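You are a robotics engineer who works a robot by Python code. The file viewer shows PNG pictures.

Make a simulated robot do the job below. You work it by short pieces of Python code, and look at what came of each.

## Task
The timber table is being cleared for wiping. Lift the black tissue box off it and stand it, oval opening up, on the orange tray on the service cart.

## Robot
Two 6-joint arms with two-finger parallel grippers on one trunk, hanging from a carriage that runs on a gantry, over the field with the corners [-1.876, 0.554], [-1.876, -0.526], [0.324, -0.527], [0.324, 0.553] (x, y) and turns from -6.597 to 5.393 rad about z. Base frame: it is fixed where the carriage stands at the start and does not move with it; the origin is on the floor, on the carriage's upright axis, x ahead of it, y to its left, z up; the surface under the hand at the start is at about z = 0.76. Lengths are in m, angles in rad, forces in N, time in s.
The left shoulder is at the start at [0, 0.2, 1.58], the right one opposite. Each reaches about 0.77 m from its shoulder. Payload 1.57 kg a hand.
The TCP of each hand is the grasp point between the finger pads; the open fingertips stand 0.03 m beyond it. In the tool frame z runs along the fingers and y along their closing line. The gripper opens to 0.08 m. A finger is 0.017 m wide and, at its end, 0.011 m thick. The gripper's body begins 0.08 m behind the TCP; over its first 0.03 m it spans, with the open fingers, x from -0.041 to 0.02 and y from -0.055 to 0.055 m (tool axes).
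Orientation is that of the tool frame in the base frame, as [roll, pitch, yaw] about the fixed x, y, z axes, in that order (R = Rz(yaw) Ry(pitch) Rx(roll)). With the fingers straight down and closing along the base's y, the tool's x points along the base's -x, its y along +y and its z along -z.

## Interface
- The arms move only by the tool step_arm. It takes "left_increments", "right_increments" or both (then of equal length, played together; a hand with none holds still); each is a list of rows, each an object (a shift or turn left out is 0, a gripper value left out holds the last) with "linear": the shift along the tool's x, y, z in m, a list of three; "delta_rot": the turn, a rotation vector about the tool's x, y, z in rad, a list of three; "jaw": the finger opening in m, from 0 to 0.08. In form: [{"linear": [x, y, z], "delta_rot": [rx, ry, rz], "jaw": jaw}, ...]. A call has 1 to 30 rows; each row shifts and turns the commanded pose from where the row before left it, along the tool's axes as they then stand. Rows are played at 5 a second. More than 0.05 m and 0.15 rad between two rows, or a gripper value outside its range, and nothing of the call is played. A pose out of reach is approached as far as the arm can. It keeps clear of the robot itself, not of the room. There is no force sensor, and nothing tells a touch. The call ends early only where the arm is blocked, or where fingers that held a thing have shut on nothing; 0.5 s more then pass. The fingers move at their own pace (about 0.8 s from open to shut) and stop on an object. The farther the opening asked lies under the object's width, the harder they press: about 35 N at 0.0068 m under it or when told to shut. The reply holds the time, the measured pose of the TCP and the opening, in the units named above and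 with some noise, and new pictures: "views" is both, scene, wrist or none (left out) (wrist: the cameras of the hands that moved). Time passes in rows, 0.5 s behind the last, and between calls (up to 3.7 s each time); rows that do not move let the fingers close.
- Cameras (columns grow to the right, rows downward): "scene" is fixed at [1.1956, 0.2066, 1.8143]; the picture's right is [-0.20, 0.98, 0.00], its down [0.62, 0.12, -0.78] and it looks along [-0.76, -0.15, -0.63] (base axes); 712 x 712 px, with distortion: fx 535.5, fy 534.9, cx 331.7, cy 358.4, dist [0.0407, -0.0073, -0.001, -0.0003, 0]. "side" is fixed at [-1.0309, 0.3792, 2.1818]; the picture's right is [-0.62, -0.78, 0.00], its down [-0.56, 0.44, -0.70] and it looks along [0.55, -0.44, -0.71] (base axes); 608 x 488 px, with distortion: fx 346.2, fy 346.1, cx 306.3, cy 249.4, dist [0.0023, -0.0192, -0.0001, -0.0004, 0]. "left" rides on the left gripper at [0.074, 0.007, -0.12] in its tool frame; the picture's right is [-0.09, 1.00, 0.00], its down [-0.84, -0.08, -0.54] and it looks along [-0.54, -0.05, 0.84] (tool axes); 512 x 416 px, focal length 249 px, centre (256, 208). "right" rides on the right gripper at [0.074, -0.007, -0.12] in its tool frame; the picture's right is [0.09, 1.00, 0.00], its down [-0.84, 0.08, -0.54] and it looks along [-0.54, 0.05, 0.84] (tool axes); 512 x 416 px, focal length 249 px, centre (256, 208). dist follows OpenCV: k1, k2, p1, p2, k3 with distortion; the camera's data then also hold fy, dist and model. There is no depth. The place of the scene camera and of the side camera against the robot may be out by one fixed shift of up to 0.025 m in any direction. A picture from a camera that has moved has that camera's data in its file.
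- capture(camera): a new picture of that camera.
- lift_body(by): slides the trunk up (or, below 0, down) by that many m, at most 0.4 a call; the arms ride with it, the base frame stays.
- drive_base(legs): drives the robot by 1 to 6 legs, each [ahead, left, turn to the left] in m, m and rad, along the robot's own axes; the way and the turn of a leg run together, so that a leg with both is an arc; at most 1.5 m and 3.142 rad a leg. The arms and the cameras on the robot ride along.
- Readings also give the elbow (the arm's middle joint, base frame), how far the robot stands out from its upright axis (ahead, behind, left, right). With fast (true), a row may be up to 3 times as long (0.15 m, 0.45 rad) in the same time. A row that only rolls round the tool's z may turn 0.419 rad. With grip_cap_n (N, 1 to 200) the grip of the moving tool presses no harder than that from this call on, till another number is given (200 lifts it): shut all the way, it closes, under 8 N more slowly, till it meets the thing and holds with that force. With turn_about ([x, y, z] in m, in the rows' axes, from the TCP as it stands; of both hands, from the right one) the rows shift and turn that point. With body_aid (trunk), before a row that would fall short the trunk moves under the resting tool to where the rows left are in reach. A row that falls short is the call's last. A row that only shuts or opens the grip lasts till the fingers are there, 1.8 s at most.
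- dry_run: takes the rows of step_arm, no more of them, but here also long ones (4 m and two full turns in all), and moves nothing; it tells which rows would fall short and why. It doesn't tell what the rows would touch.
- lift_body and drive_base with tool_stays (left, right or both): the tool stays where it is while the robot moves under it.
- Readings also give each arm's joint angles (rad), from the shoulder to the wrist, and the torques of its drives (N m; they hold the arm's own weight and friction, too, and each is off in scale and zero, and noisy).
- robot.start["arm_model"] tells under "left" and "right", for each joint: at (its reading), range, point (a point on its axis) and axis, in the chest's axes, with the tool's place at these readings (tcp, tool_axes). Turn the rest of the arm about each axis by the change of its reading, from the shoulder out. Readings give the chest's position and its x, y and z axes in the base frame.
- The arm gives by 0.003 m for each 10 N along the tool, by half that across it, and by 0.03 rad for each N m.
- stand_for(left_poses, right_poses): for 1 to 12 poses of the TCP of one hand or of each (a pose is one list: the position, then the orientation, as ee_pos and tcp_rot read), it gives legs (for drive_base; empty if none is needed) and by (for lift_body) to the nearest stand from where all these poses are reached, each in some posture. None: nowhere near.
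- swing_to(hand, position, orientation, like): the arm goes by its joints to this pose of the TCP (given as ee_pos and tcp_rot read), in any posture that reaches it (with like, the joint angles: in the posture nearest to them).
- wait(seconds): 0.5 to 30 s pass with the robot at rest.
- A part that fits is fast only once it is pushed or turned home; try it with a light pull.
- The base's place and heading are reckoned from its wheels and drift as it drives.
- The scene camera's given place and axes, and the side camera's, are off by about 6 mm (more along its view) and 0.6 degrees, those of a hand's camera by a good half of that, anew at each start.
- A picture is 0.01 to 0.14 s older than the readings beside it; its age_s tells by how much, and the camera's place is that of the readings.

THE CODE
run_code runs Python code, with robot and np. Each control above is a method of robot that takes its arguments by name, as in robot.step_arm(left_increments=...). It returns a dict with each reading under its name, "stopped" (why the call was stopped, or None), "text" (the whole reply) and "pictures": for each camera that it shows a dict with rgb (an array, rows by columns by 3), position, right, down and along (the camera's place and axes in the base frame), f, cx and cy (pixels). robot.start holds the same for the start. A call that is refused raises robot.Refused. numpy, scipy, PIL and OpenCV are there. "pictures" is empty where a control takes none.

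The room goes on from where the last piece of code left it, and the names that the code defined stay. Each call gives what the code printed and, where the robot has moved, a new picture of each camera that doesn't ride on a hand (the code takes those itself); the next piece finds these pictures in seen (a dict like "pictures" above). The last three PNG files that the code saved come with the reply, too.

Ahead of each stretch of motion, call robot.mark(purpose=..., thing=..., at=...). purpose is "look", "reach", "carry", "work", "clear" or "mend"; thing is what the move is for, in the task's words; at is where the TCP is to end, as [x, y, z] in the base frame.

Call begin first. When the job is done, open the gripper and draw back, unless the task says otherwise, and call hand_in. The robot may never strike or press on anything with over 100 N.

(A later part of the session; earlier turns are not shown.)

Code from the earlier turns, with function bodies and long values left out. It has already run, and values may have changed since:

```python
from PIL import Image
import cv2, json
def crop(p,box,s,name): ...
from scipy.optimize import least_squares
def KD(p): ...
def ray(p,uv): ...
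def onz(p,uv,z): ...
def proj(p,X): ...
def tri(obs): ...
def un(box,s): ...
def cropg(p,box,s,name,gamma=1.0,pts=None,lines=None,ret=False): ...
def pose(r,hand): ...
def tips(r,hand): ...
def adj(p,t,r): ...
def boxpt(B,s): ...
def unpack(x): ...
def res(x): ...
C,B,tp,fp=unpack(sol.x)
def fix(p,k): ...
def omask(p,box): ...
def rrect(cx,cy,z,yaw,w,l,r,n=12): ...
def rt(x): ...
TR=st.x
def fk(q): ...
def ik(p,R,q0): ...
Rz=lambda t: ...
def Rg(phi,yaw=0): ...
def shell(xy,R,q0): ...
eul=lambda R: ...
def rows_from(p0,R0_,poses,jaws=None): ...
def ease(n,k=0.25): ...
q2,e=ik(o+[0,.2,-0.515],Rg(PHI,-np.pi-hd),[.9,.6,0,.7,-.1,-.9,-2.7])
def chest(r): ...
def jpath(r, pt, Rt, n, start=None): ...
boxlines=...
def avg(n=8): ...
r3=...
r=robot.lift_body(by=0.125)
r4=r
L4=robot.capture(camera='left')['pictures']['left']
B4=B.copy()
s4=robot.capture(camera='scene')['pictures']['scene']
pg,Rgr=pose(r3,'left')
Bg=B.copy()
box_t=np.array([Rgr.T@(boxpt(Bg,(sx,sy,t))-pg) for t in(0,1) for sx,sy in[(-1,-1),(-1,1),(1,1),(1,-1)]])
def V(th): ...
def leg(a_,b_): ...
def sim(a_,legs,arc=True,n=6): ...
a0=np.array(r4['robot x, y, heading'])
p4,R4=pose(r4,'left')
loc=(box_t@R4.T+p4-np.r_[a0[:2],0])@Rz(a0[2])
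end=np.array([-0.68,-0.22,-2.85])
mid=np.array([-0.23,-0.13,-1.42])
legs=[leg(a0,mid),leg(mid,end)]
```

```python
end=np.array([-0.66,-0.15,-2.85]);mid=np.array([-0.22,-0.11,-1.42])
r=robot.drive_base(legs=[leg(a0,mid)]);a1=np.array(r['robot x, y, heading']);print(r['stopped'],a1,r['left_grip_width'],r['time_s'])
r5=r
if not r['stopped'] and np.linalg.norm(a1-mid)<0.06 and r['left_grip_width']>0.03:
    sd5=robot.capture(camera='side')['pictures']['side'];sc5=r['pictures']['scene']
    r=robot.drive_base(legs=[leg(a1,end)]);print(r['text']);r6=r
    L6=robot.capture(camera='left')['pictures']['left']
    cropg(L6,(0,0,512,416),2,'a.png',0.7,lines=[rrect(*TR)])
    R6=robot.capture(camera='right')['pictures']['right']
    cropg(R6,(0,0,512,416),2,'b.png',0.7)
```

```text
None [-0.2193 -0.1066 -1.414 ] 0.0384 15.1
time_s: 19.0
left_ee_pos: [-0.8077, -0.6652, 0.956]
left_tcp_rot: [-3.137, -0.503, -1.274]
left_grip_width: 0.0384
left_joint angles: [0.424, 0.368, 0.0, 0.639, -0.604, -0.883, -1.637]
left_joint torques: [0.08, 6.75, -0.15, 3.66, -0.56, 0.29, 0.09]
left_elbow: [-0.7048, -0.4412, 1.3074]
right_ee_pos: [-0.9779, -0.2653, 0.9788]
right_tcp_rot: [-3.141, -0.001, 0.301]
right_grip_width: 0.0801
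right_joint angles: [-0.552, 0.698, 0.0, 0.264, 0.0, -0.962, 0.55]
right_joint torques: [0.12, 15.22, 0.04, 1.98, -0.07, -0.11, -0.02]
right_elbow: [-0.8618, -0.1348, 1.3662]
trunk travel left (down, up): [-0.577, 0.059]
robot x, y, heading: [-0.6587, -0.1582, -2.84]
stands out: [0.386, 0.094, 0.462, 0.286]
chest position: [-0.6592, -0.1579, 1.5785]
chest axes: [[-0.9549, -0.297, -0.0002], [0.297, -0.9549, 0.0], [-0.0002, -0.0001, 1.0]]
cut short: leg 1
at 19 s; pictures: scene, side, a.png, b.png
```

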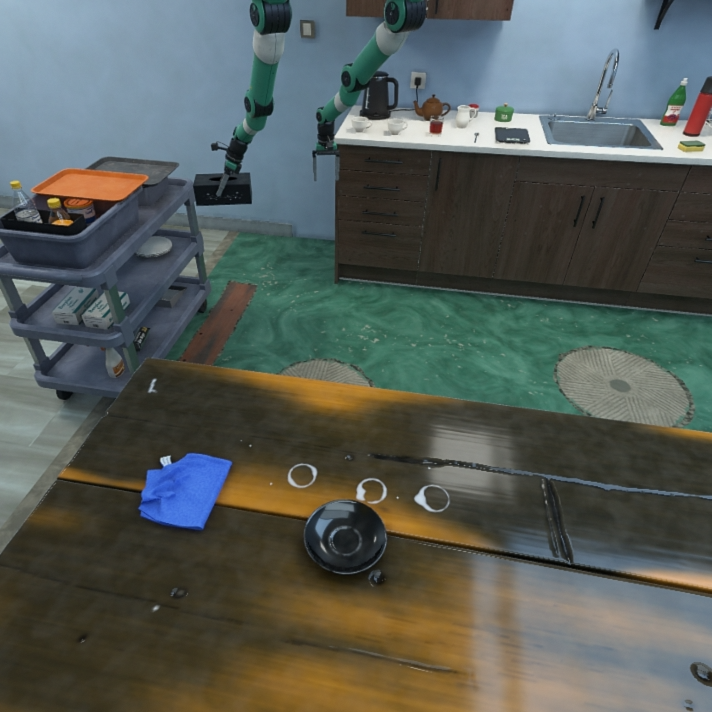

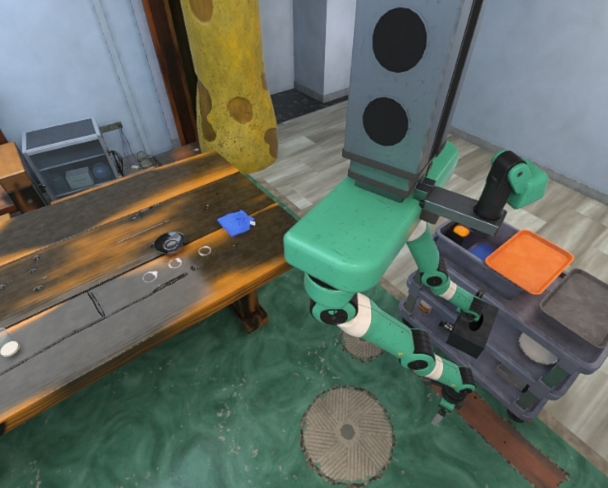

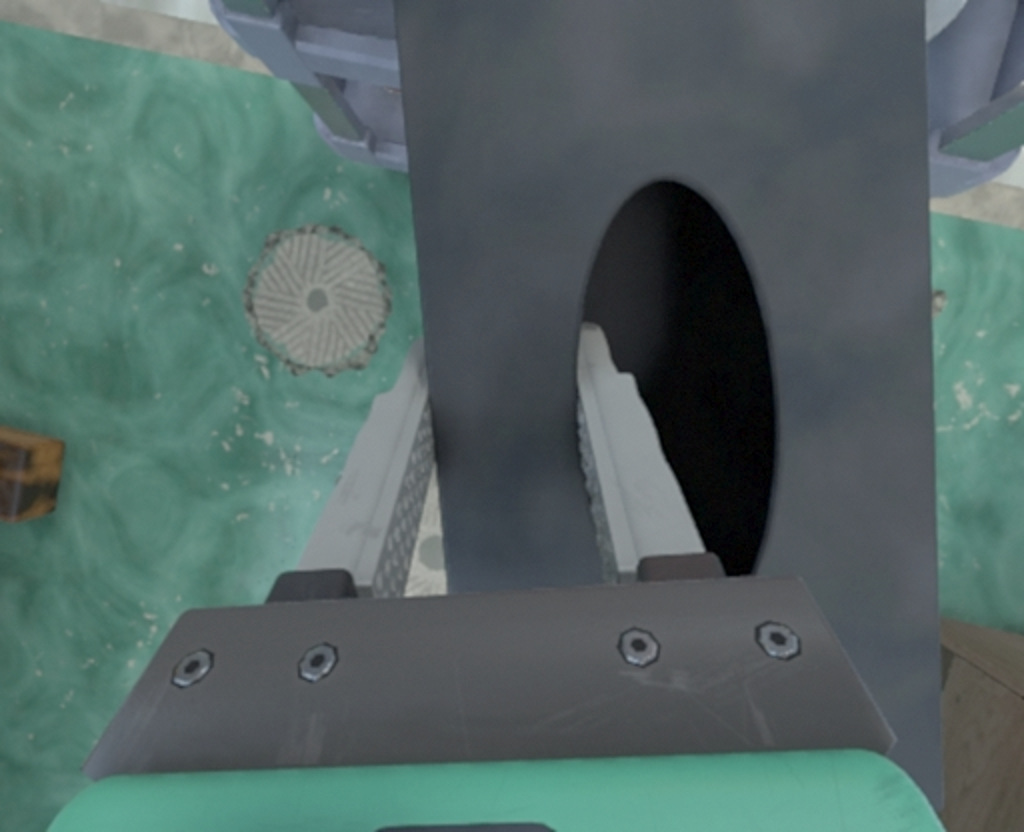

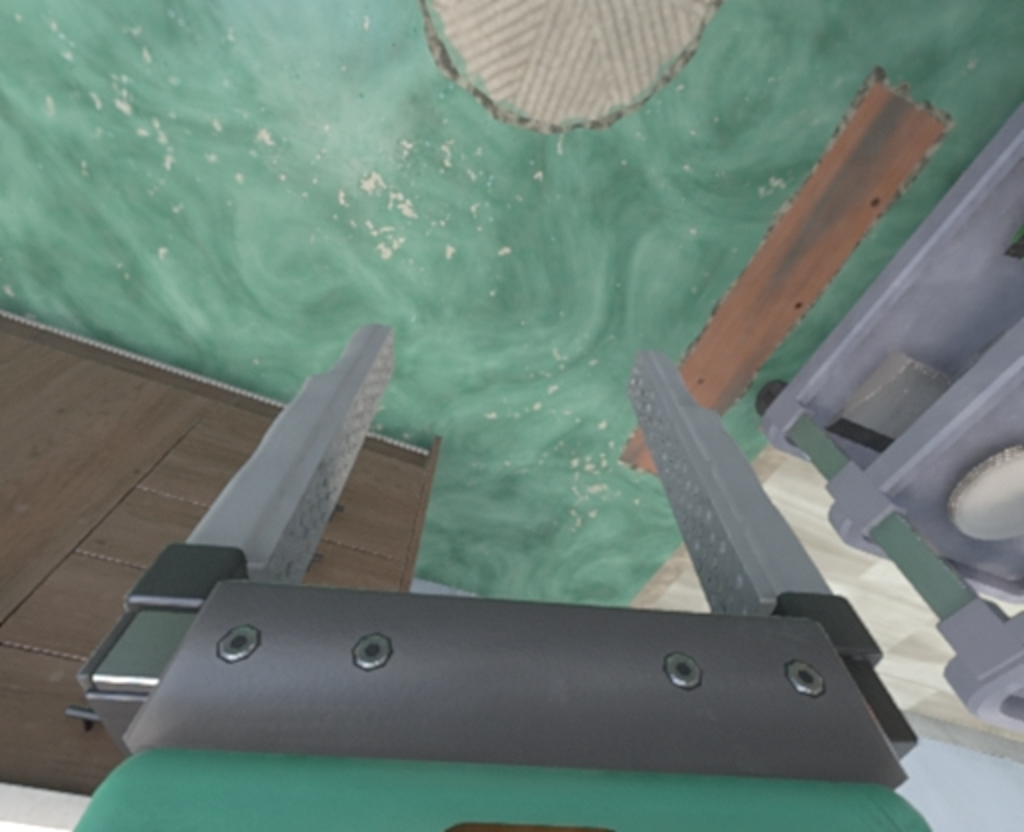

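```python
def held(r,d=np.zeros(3)):
    p,R=pose(r,'left');return box_t@R.T+p+d
def wire(W): return [W[[0,1,2,3,0]],W[[4,5,6,7,4]]]+[W[[i,i+4]] for i in range(4)]
def still(cam,n=5):
    ps=[robot.capture(camera=cam)['pictures'][cam] for _ in range(n)]
    p=dict(ps[-1]);p['rgb']=np.mean([q['rgb'] for q in ps],0)
    for k in('position','right','down','along'): p[k]=np.mean([q[k] for q in ps],0)
    return p
sc6=fix(seen['scene'],'sc');sd6=fix(seen['side'],'sd')
W=held(r6);print(W)
def pair(p,box,s,name,g,lines):
    i1=cropg(p,box,s,None,g,ret=True);i2=cropg(p,box,s,None,g,lines=lines,ret=True)
    im=Image.new('RGB',(i1.width*2,i1.height));im.paste(i1,(0,0));im.paste(i2,(i1.width,0));im.save(name)
pair(sc6,(185,150,265,220),8,'a.png',0.5,wire(W))
pair(sd6,(435,285,510,370),8,'b.png',0.5,wire(W))
```

```text
[[-0.8223 -0.5483  0.8902]
 [-0.7564 -0.7632  0.8902]
 [-0.8746 -0.7994  0.8895]
 [-0.9404 -0.5845  0.8895]
 [-0.8227 -0.5485  0.97  ]
 [-0.7569 -0.7633  0.97  ]
 [-0.875  -0.7995  0.9693]
 [-0.9408 -0.5847  0.9693]]
at 19 s; pictures: a.png, b.png
```

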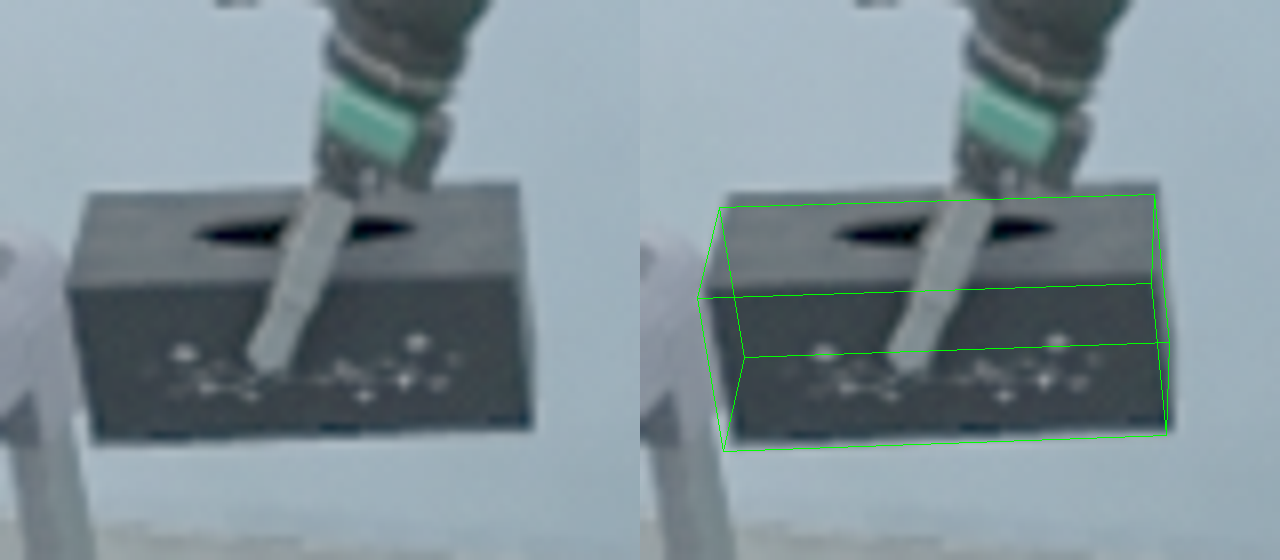

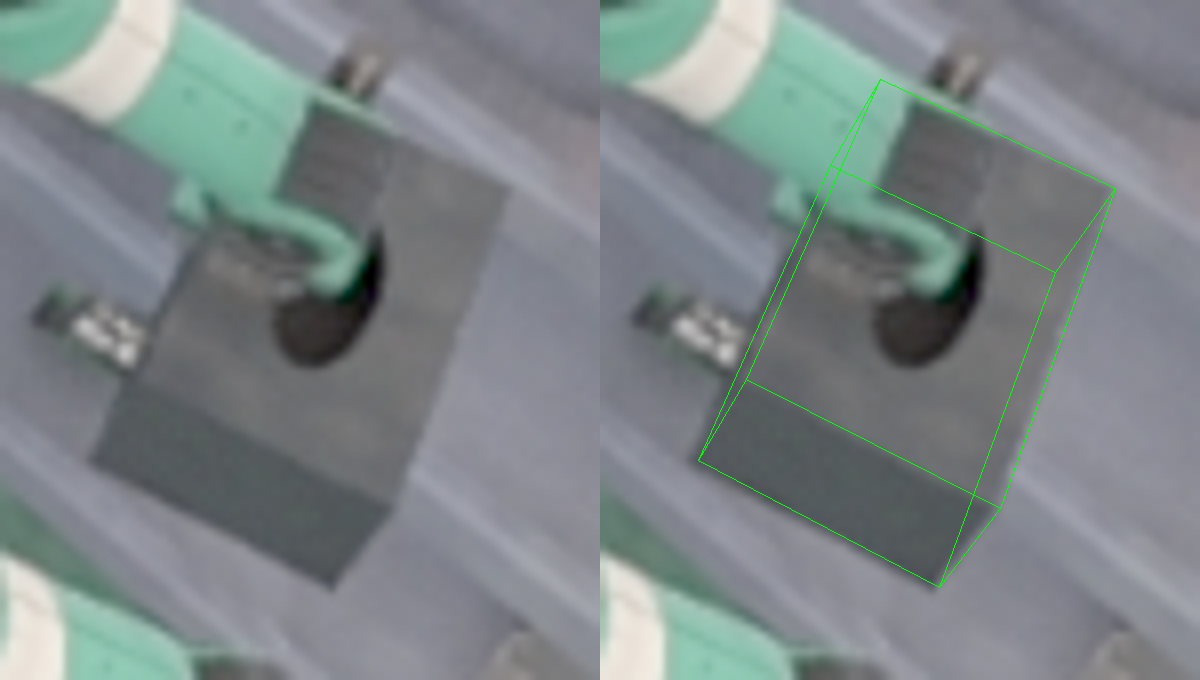

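```python
a2=np.array(r6['robot x, y, heading']);cp,cR=chest(r6)
PL=np.array([-0.756,-1.230,0.972]);RP=Rg(0.503,np.pi-0.004)
shw=cp+cR@np.array([0,.2,0])
dy=-0.518-a2[1]
pt=np.array([shw[0]-0.12,PL[1]-dy,0])
sh=shell((cR.T@(pt-cp))[:2],cR.T@RP,q2);print(sh)
pt[2]=cp[2]+sh[1]-0.008
s0,P,qb=jpath(r6,pt,RP,9);print(pt,qb)
rows=rows_from(*s0,P)
d=robot.dry_run(left_increments=rows)['text'];print(d)
if 'every row' in d:
    r=robot.step_arm(left_increments=rows);print(r['stopped'],r['left_ee_pos'],r['left_tcp_rot'],r['left_grip_width']);r7=r
    if not r['stopped'] and held(r)[:,2].min()>0.97:
        sc7=fix(still('scene'),'sc');sd7=fix(still('side'),'sd');L7=still('left')
        a2=np.array(r['robot x, y, heading'])
        r=robot.drive_base(legs=[leg(a2,np.r_[a2[0]+PL[0]-r['left_ee_pos'][0],-0.518,a2[2]])]);print(r['text']);r8=r
        sc8=fix(still('scene'),'sc');sd8=fix(still('side'),'sd');L8=still('left')
        W=held(r8)
        pair(sc8,(25,100,155,215),5,'a.png',0.6,wire(W)+[rrect(*TR)])
        pair(sd8,(475,195,585,305),6,'b.png',0.6,wire(W)+[rrect(*TR)])
        cropg(L8,(0,0,512,416),2,'c.png',0.9,lines=[rrect(*TR)])
```

```text
(np.float64(-0.525), np.float64(-0.49), array([ 0.9876,  0.646 ,  0.    ,  0.6948, -0.1748, -0.8616, -2.7823]))
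[-0.7198 -0.8702  1.0805] [ 0.9881  0.628   0.      0.7612 -0.1678 -0.9092 -2.7935]
every row is in reach
None [-0.7211, -0.87, 1.081] [3.14, -0.506, -1.568] 0.0384
time_s: 23.6
left_ee_pos: [-0.7542, -1.2294, 1.0797]
left_tcp_rot: [3.139, -0.498, -1.575]
left_grip_width: 0.0384
left_joint angles: [0.99, 0.625, 0.0, 0.773, -0.159, -0.918, -2.801]
left_joint torques: [-0.03, 9.75, -0.17, 4.45, -0.09, 0.89, 0.09]
left_elbow: [-0.6921, -0.9042, 1.3497]
right_ee_pos: [-1.0126, -0.6232, 0.9796]
right_tcp_rot: [-3.141, -0.001, 0.301]
right_grip_width: 0.0801
right_joint angles: [-0.552, 0.698, 0.0, 0.264, 0.0, -0.962, 0.552]
right_joint torques: [0.49, 14.62, 0.11, 2.25, 0.06, 0.03, -0.07]
right_elbow: [-0.895, -0.494, 1.365]
trunk travel left (down, up): [-0.577, 0.059]
robot x, y, heading: [-0.6926, -0.516, -2.838]
stands out: [0.386, 0.094, 0.69, 0.287]
chest position: [-0.6937, -0.5168, 1.5767]
chest axes: [[-0.9547, -0.2976, -0.0001], [0.2976, -0.9547, -0.0003], [0.0, -0.0004, 1.0]]
at 24 s; pictures: scene, side, a.png, b.png, c.png
```

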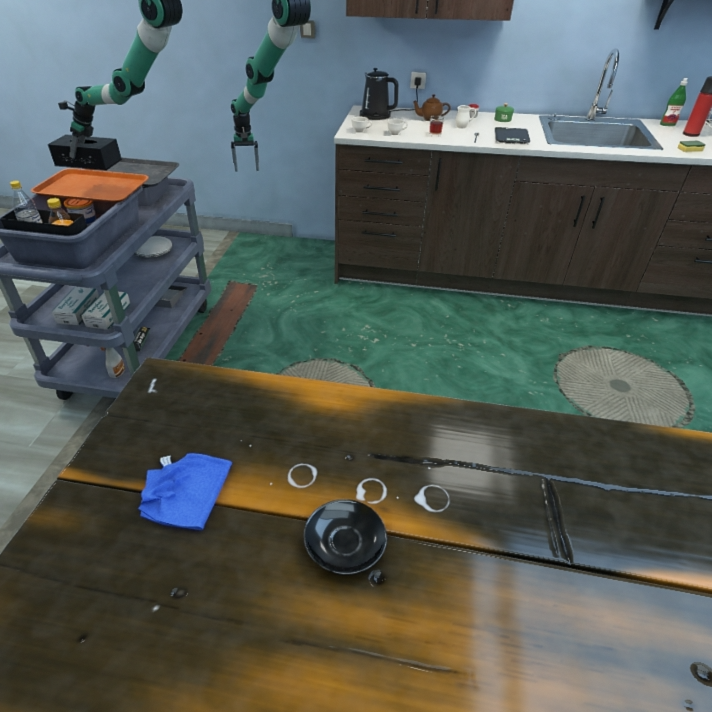

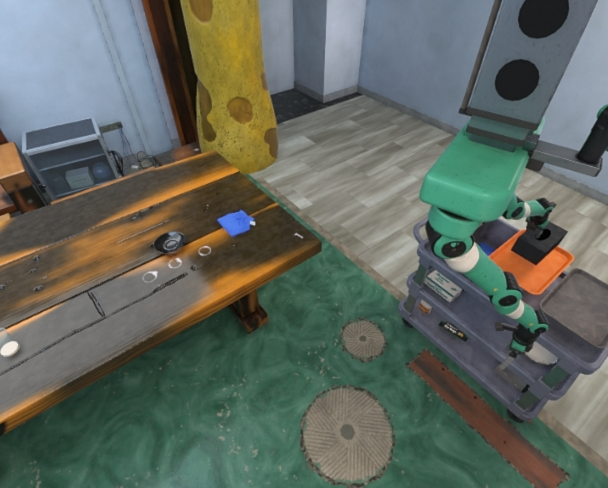

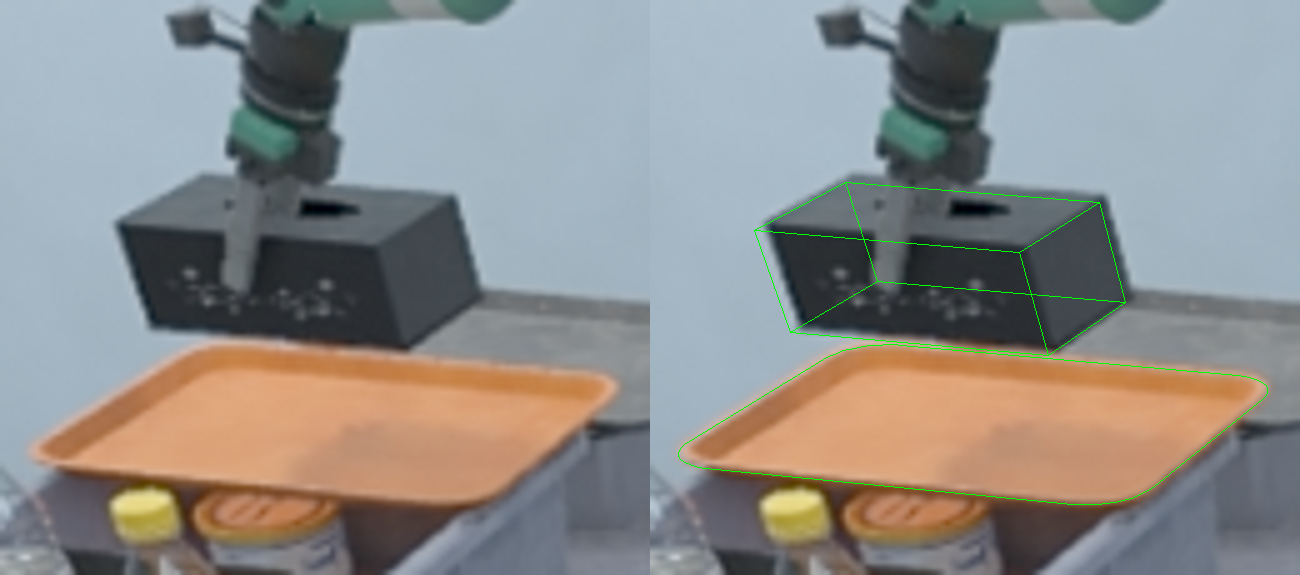

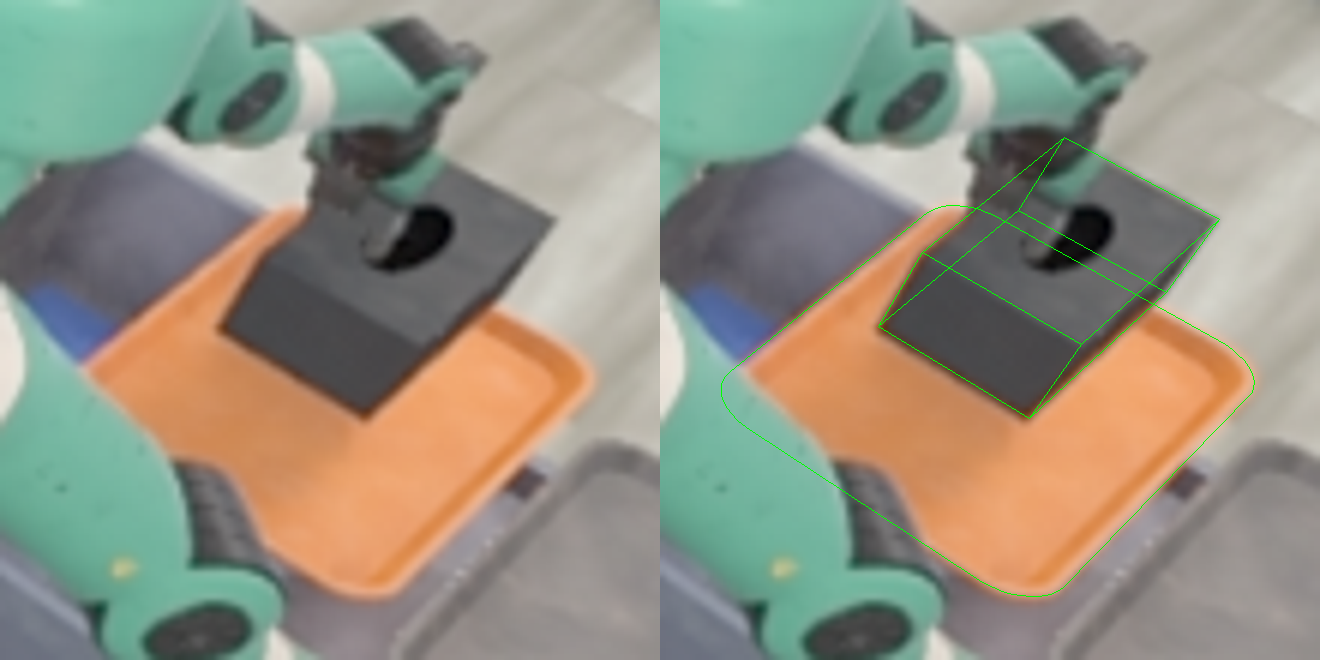

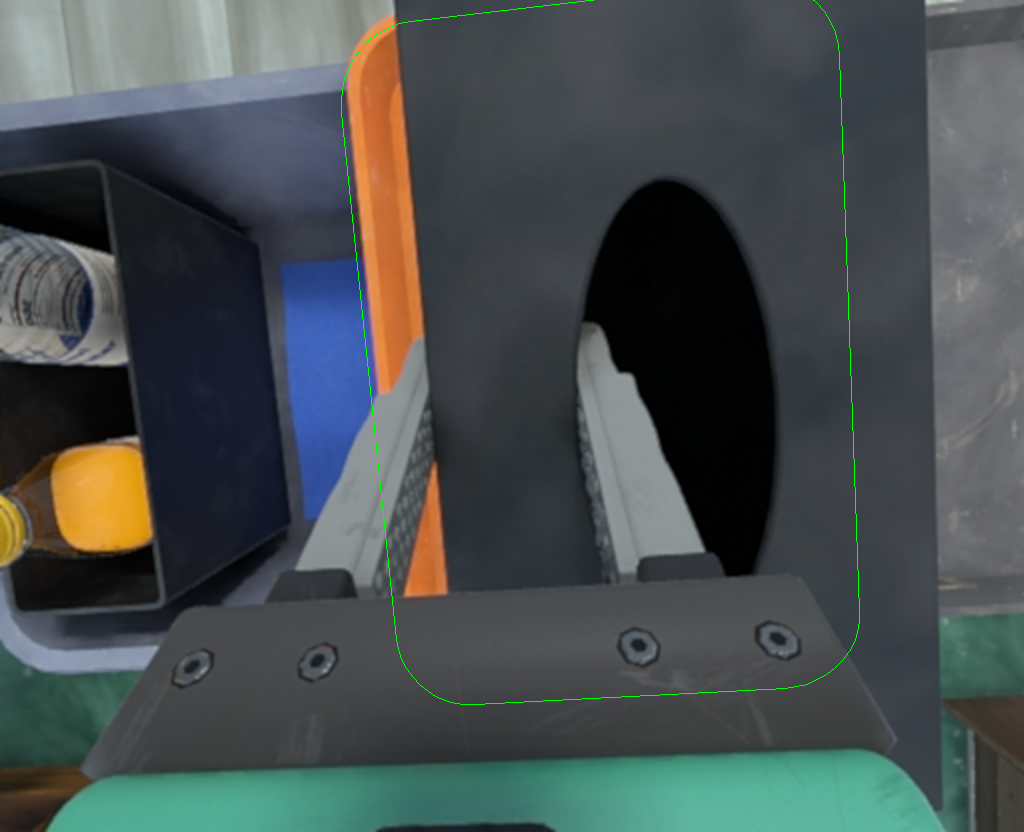

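```python
u1=un((25,100),5);u2=un((475,195),6)
print(W)
ob=[(sc8,5,u1(116,222)),(sc8,6,u1(205,174)),(sc8,7,u1(456,195)),(sc8,4,u1(378,246)),(sc8,1,u1(151,327)),(sc8,0,u1(406,350)),(sc8,3,u1(483,297)),
    (sd8,6,u2(556,219)),(sd8,0,u2(217,327)),(sd8,3,u2(367,419)),(sd8,7,u2(418,346))]
so=least_squares(lambda d:np.ravel([proj(p,W[i]+d)[0]-uv for p,i,uv in ob]),np.zeros(3));dW=so.x
print('offset',dW,np.round(so.fun,1),'bottom',W[:4,2].mean()+dW[2])
def enh(p,box,s,name,lines=None,lo_=60,hi_=170):
    q=dict(p);A=np.asarray(p['rgb']).astype(float)[...,1];A=np.clip((A-lo_)/(hi_-lo_),0,1)*255
    q['rgb']=np.dstack([A]*3);cropg(q,box,s,name,1,lines=lines)
enh(sc8,(25,155,155,215),10,'a.png',lo_=50,hi_=140)
enh(sd7,(480,222,580,302),11,'b.png',lo_=70,hi_=160)
cropg(L7,(0,0,512,416),2,'c.png',0.9,lines=[rrect(*TR)-dW])
```

```text
[[-0.7335 -1.1132  1.0143]
 [-0.7351 -1.3379  1.0132]
 [-0.8586 -1.337   1.0133]
 [-0.857  -1.1123  1.0144]
 [-0.7334 -1.1136  1.0942]
 [-0.735  -1.3383  1.093 ]
 [-0.8586 -1.3374  1.0932]
 [-0.857  -1.1127  1.0943]]
offset [0.     0.0098 0.0059] [-0.5  0.3 -0.2  0.3  0.5  0.2  0.1 -0.1 -0.4 -0.1  0.3 -0.2  0.3 -0.2  0.3 -0.  -0.4 -0.1  0.   0.   0.2 -0.1] bottom 1.0197001361347706
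at 24 s; pictures: a.png, b.png, c.png
```

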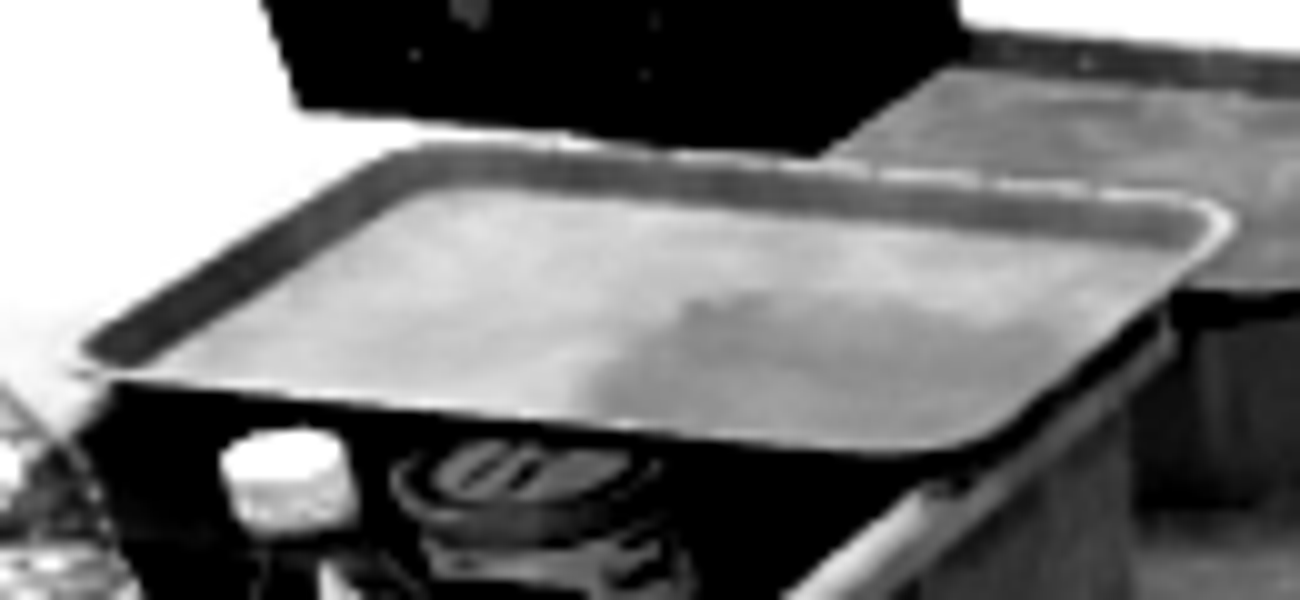

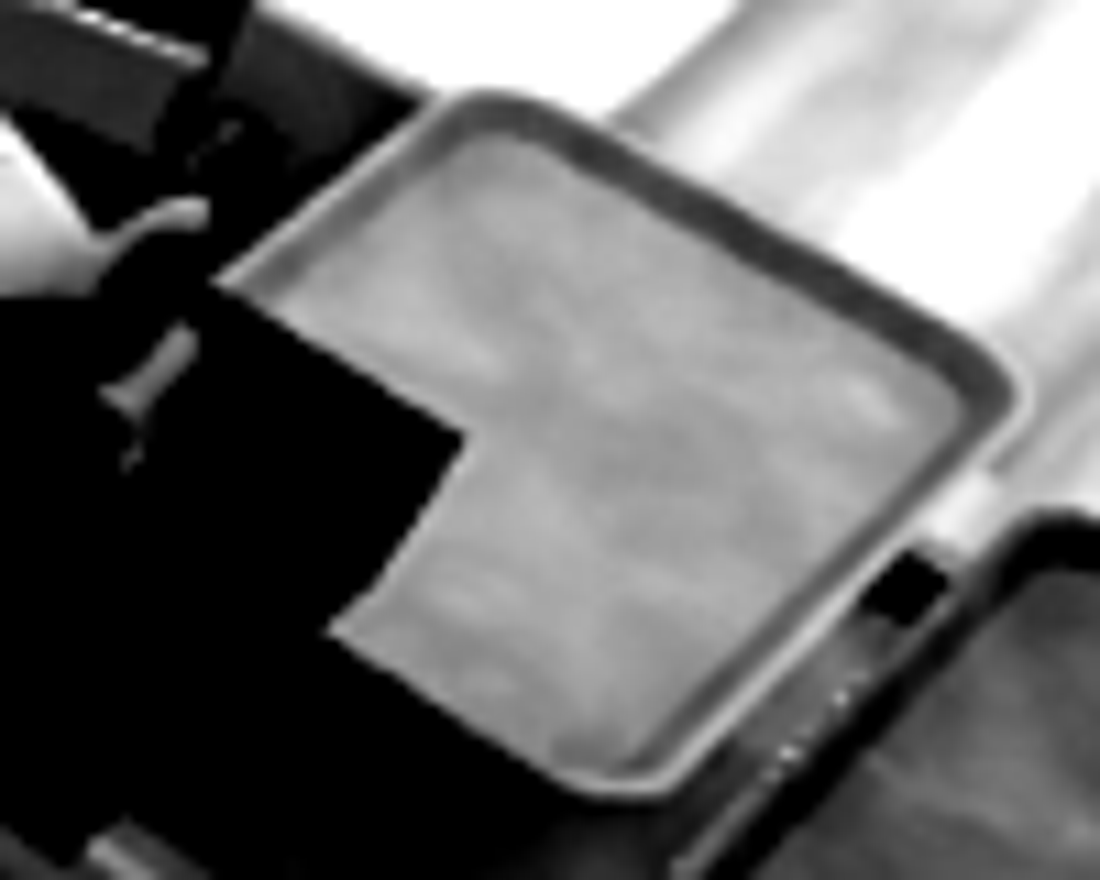

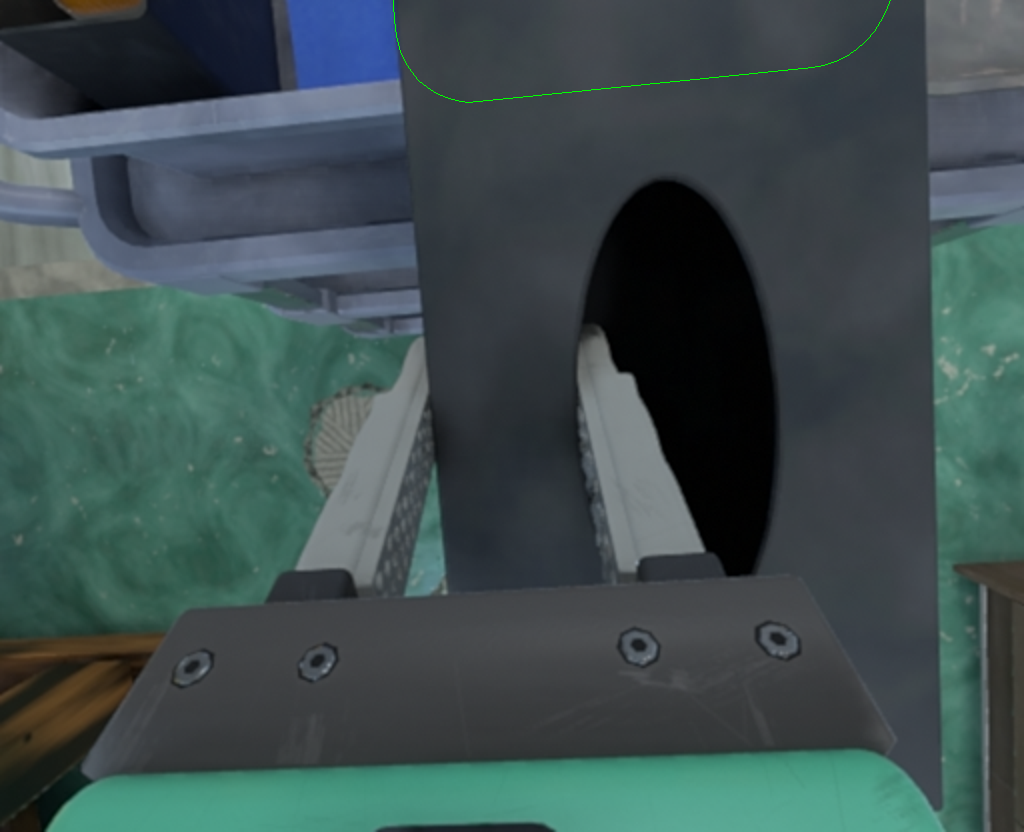

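```python
v1=un((25,155),10);v2=un((480,222),11)
e1=[v1(*q) for q in[(160,360),(250,299),(350,232),(410,196),(470,186),(600,197),(800,215),(1000,234),(1140,248)]]
e2=[v2(*q) for q in[(275,300),(360,226),(440,157),(490,130),(540,143),(650,204),(800,289),(920,360),(961,412),(920,465),(800,586),(680,708),(630,755)]]
def rf(x):
    P_=rrect(x[0],TR[1],x[1],x[2],x[3],x[4],x[5]);r=[]
    for cam,k in((sc8,e1),(sd7,e2)):
        poly=proj(cam,P_).astype(np.float32)
        r+=[cv2.pointPolygonTest(poly,(float(u),float(v)),True) for u,v in k]
    return np.array(r)
def jac(f,eps=2e-4): return lambda x:np.array([(f(x+eps*e)-f(x-eps*e))/(2*eps) for e in np.eye(len(x))]).T
sf=least_squares(rf,[-.804,.905,0,.24,.37,.025],jac=jac(rf));print(sf.x,np.round(sf.fun,2),0.3*np.sqrt(np.diag(np.linalg.inv(sf.jac.T@sf.jac))))
gap=W[:4,2].mean()+dW[2]-sf.x[1];print('gap',gap,'tcp z at touch',r8['left_ee_pos'][2]-gap)
p8,R8=pose(r8,'left')
print(robot.dry_run(left_increments=[{'linear':[float(v) for v in R8.T@[0,0,-0.004]]}]*9)['text'])
```

```text
[-0.8047  0.9117  0.0022  0.2386  0.3673  0.0255] [ 0.43  0.09 -0.21 -0.18 -0.1  -0.08 -0.06  0.05  0.2   0.21 -0.   -0.16 -0.1  -0.11 -0.18 -0.13  0.14  0.27 -0.28 -0.14 -0.06  0.21] [0.0005 0.0006 0.0044 0.0012 0.0028 0.0047]
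gap 0.10796774809413912 tcp z at touch 0.971732251905861
left hand would fall short: row 9 (row 9: the arm is stretched; short by 0.005 m and 0.0 rad; no clear posture reaches the last pose from here; with body_aid the robot looks for a place from which the rows are in reach)
at 24 s; pictures: scene, side
```

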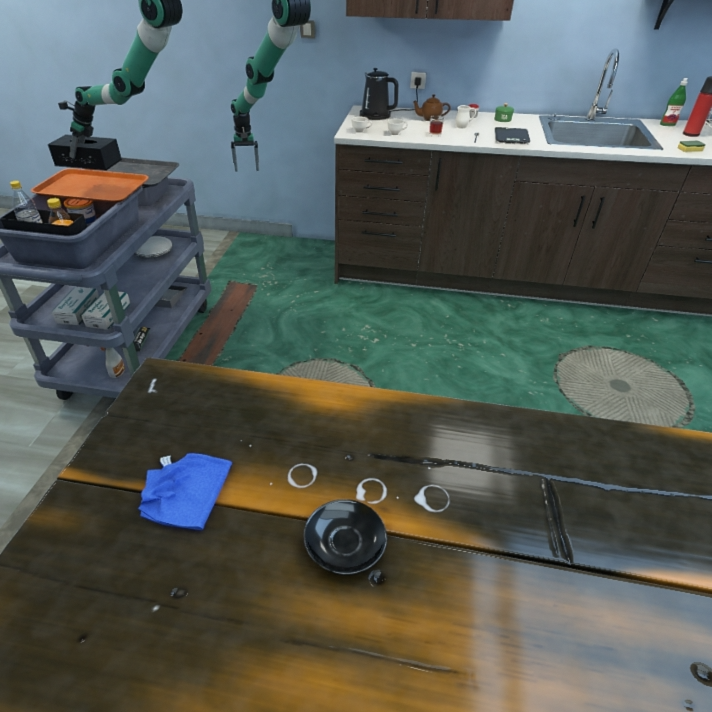

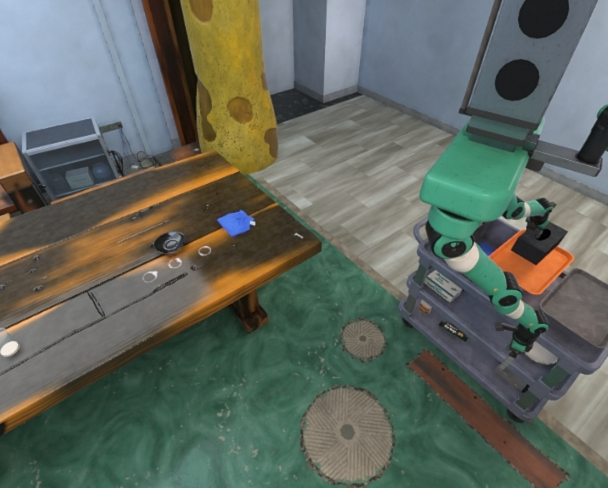

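```python
robot.mark(purpose='carry',thing='black tissue box',at=[-0.755,-1.23,0.971])
r=robot.lift_body(by=-0.096);r9=r
def brief(r): print(r['stopped'],r['left_ee_pos'],r['left_tcp_rot'],r['left_grip_width'],r['left_joint torques'],r['left_joint angles'])
brief(r)
L9=still('left',3)
if not r['stopped']:
    p9,R9=pose(r,'left')
    r=robot.step_arm(left_increments=[{'linear':[float(v) for v in R9.T@[0,0,-dz]]} for dz in(0.004,0.004,0.003,0.0025)]);brief(r);r10=r
    sc10=fix(still('scene'),'sc');sd10=fix(still('side'),'sd');L10=still('left',3)
    W=held(r,dW)
    pair(sc10,(25,110,155,215),5,'a.png',0.6,wire(W)+[rrect(*TR)])
    pair(sd10,(475,205,585,305),6,'b.png',0.6,wire(W)+[rrect(*TR)])
    cropg(L10,(0,0,512,416),2,'c.png',0.9)
```

```text
None [-0.7535, -1.2274, 0.9832] [3.139, -0.498, -1.575] 0.0384 [0.05, 10.31, -0.25, 4.26, -0.06, 0.89, 0.12] [0.99, 0.62, 0.0, 0.78, -0.159, -0.922, -2.803]
None [-0.7547, -1.2292, 0.9729] [-3.142, -0.502, -1.577] 0.0384 [0.18, 8.89, -0.41, 2.88, 0.01, 0.52, 0.16] [0.988, 0.653, 0.0, 0.663, -0.176, -0.838, -2.78]
at 26 s; pictures: scene, side, a.png, b.png, c.png
```

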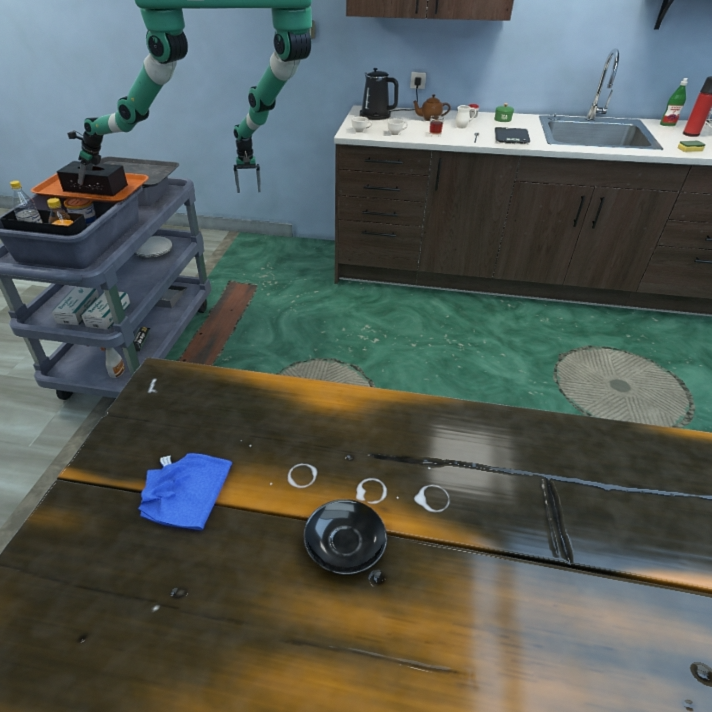

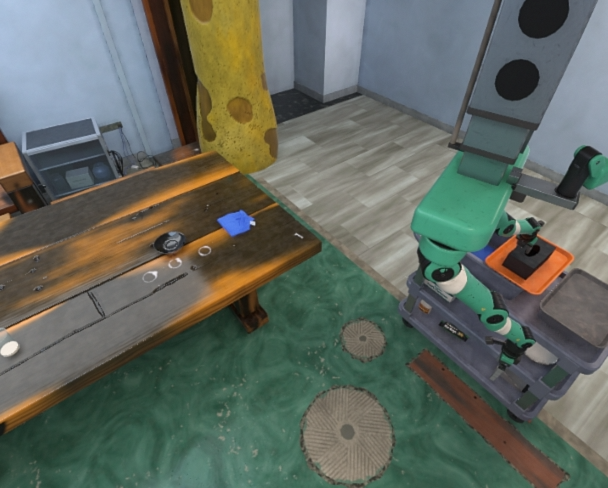

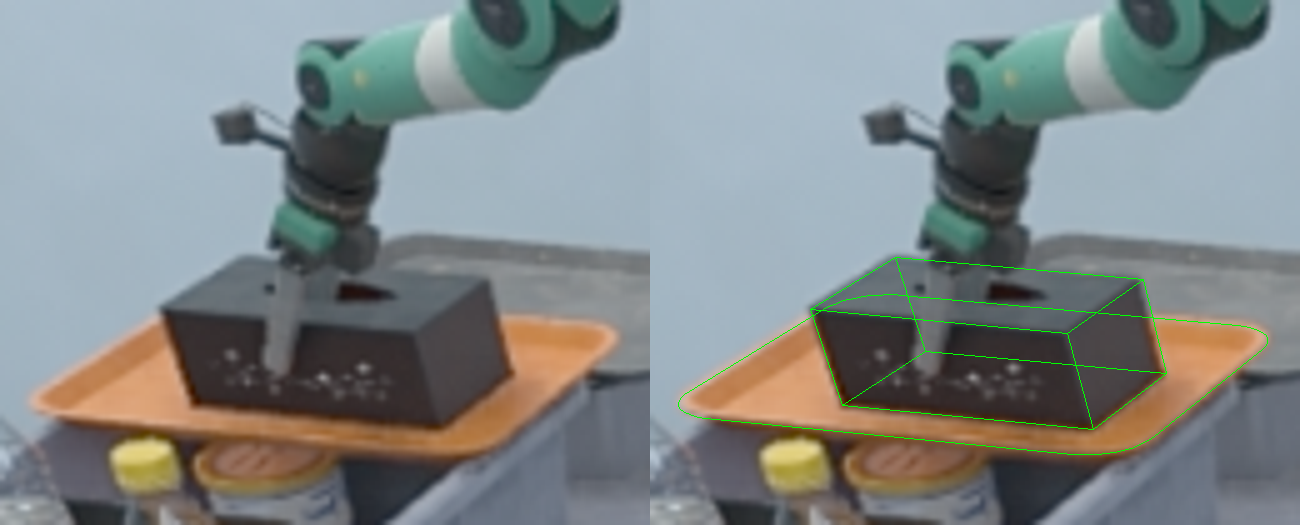

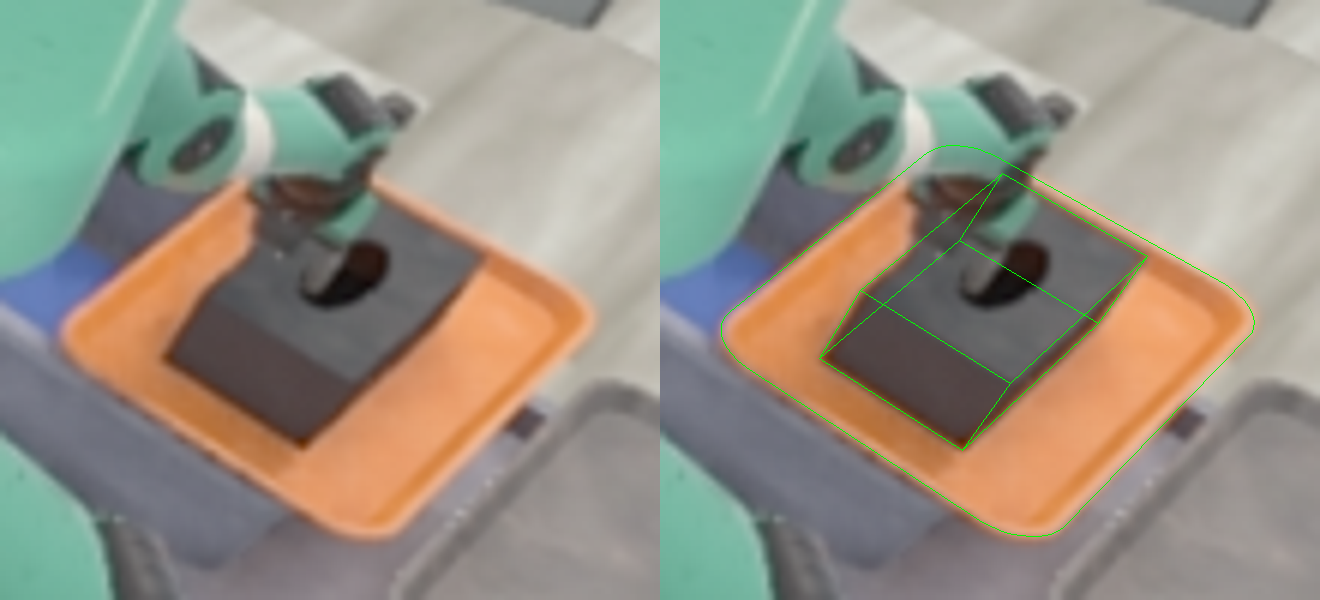

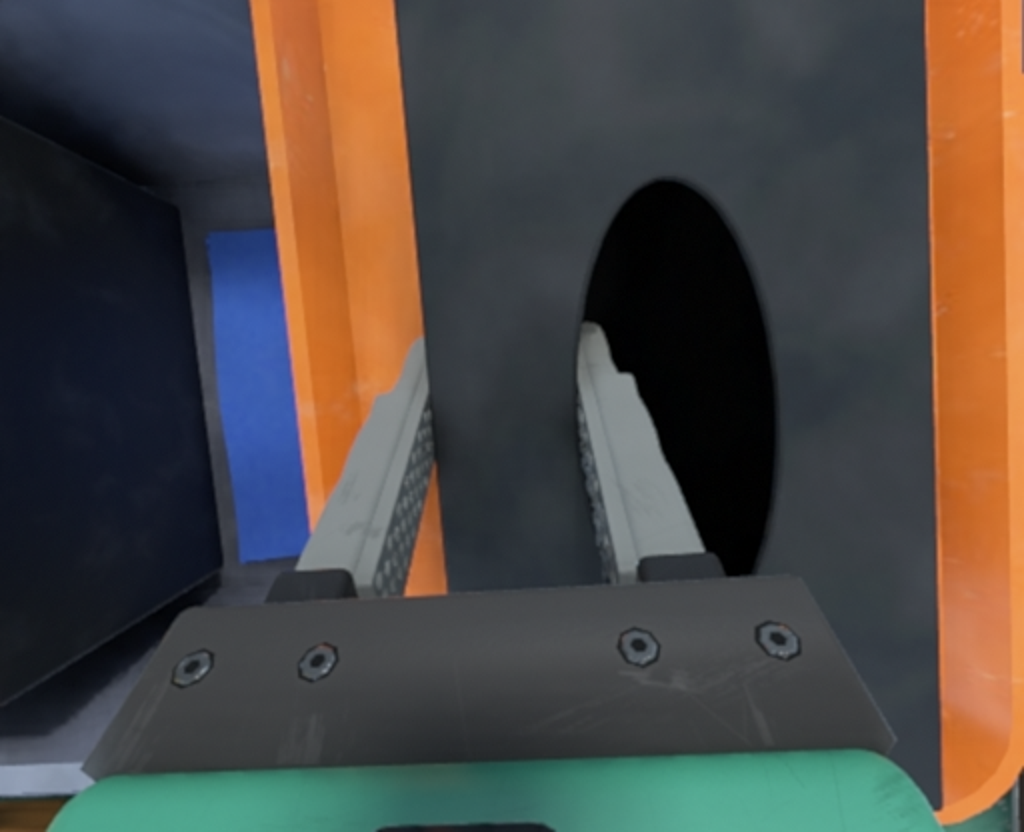

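```python
robot.mark(purpose='clear',thing='black tissue box',at=[-0.755,-1.229,1.12])
r=robot.step_arm(left_increments=[{'jaw':0.068}],views='wrist');brief(r)
cropg(r['pictures']['left'],(0,0,512,416),1.5,'a.png',0.7)
if not r['stopped'] and r['left_grip_width']>0.062:
    r=robot.lift_body(by=0.15);brief(r);r11=r
    sc11=fix(still('scene'),'sc');sd11=fix(still('side'),'sd');L11=still('left',3)
    pair(sc11,(0,80,160,240),4,'b.png',0.6,wire(W)+[rrect(*TR)])
    cropg(L11,(0,0,512,416),2,'c.png',0.8)
```

```text
None [-0.7553, -1.2303, 0.9705] [-3.142, -0.502, -1.577] 0.0681 [-0.04, 8.54, -0.15, 3.74, -0.02, 0.48, 0.09] [0.988, 0.66, 0.0, 0.642, -0.18, -0.822, -2.775]
None [-0.7561, -1.23, 1.1201] [-3.142, -0.502, -1.577] 0.0681 [-0.02, 8.73, -0.23, 3.68, 0.0, 0.4, 0.04] [0.988, 0.661, 0.0, 0.635, -0.182, -0.819, -2.775]
at 29 s; pictures: scene, side, a.png, b.png, c.png
```

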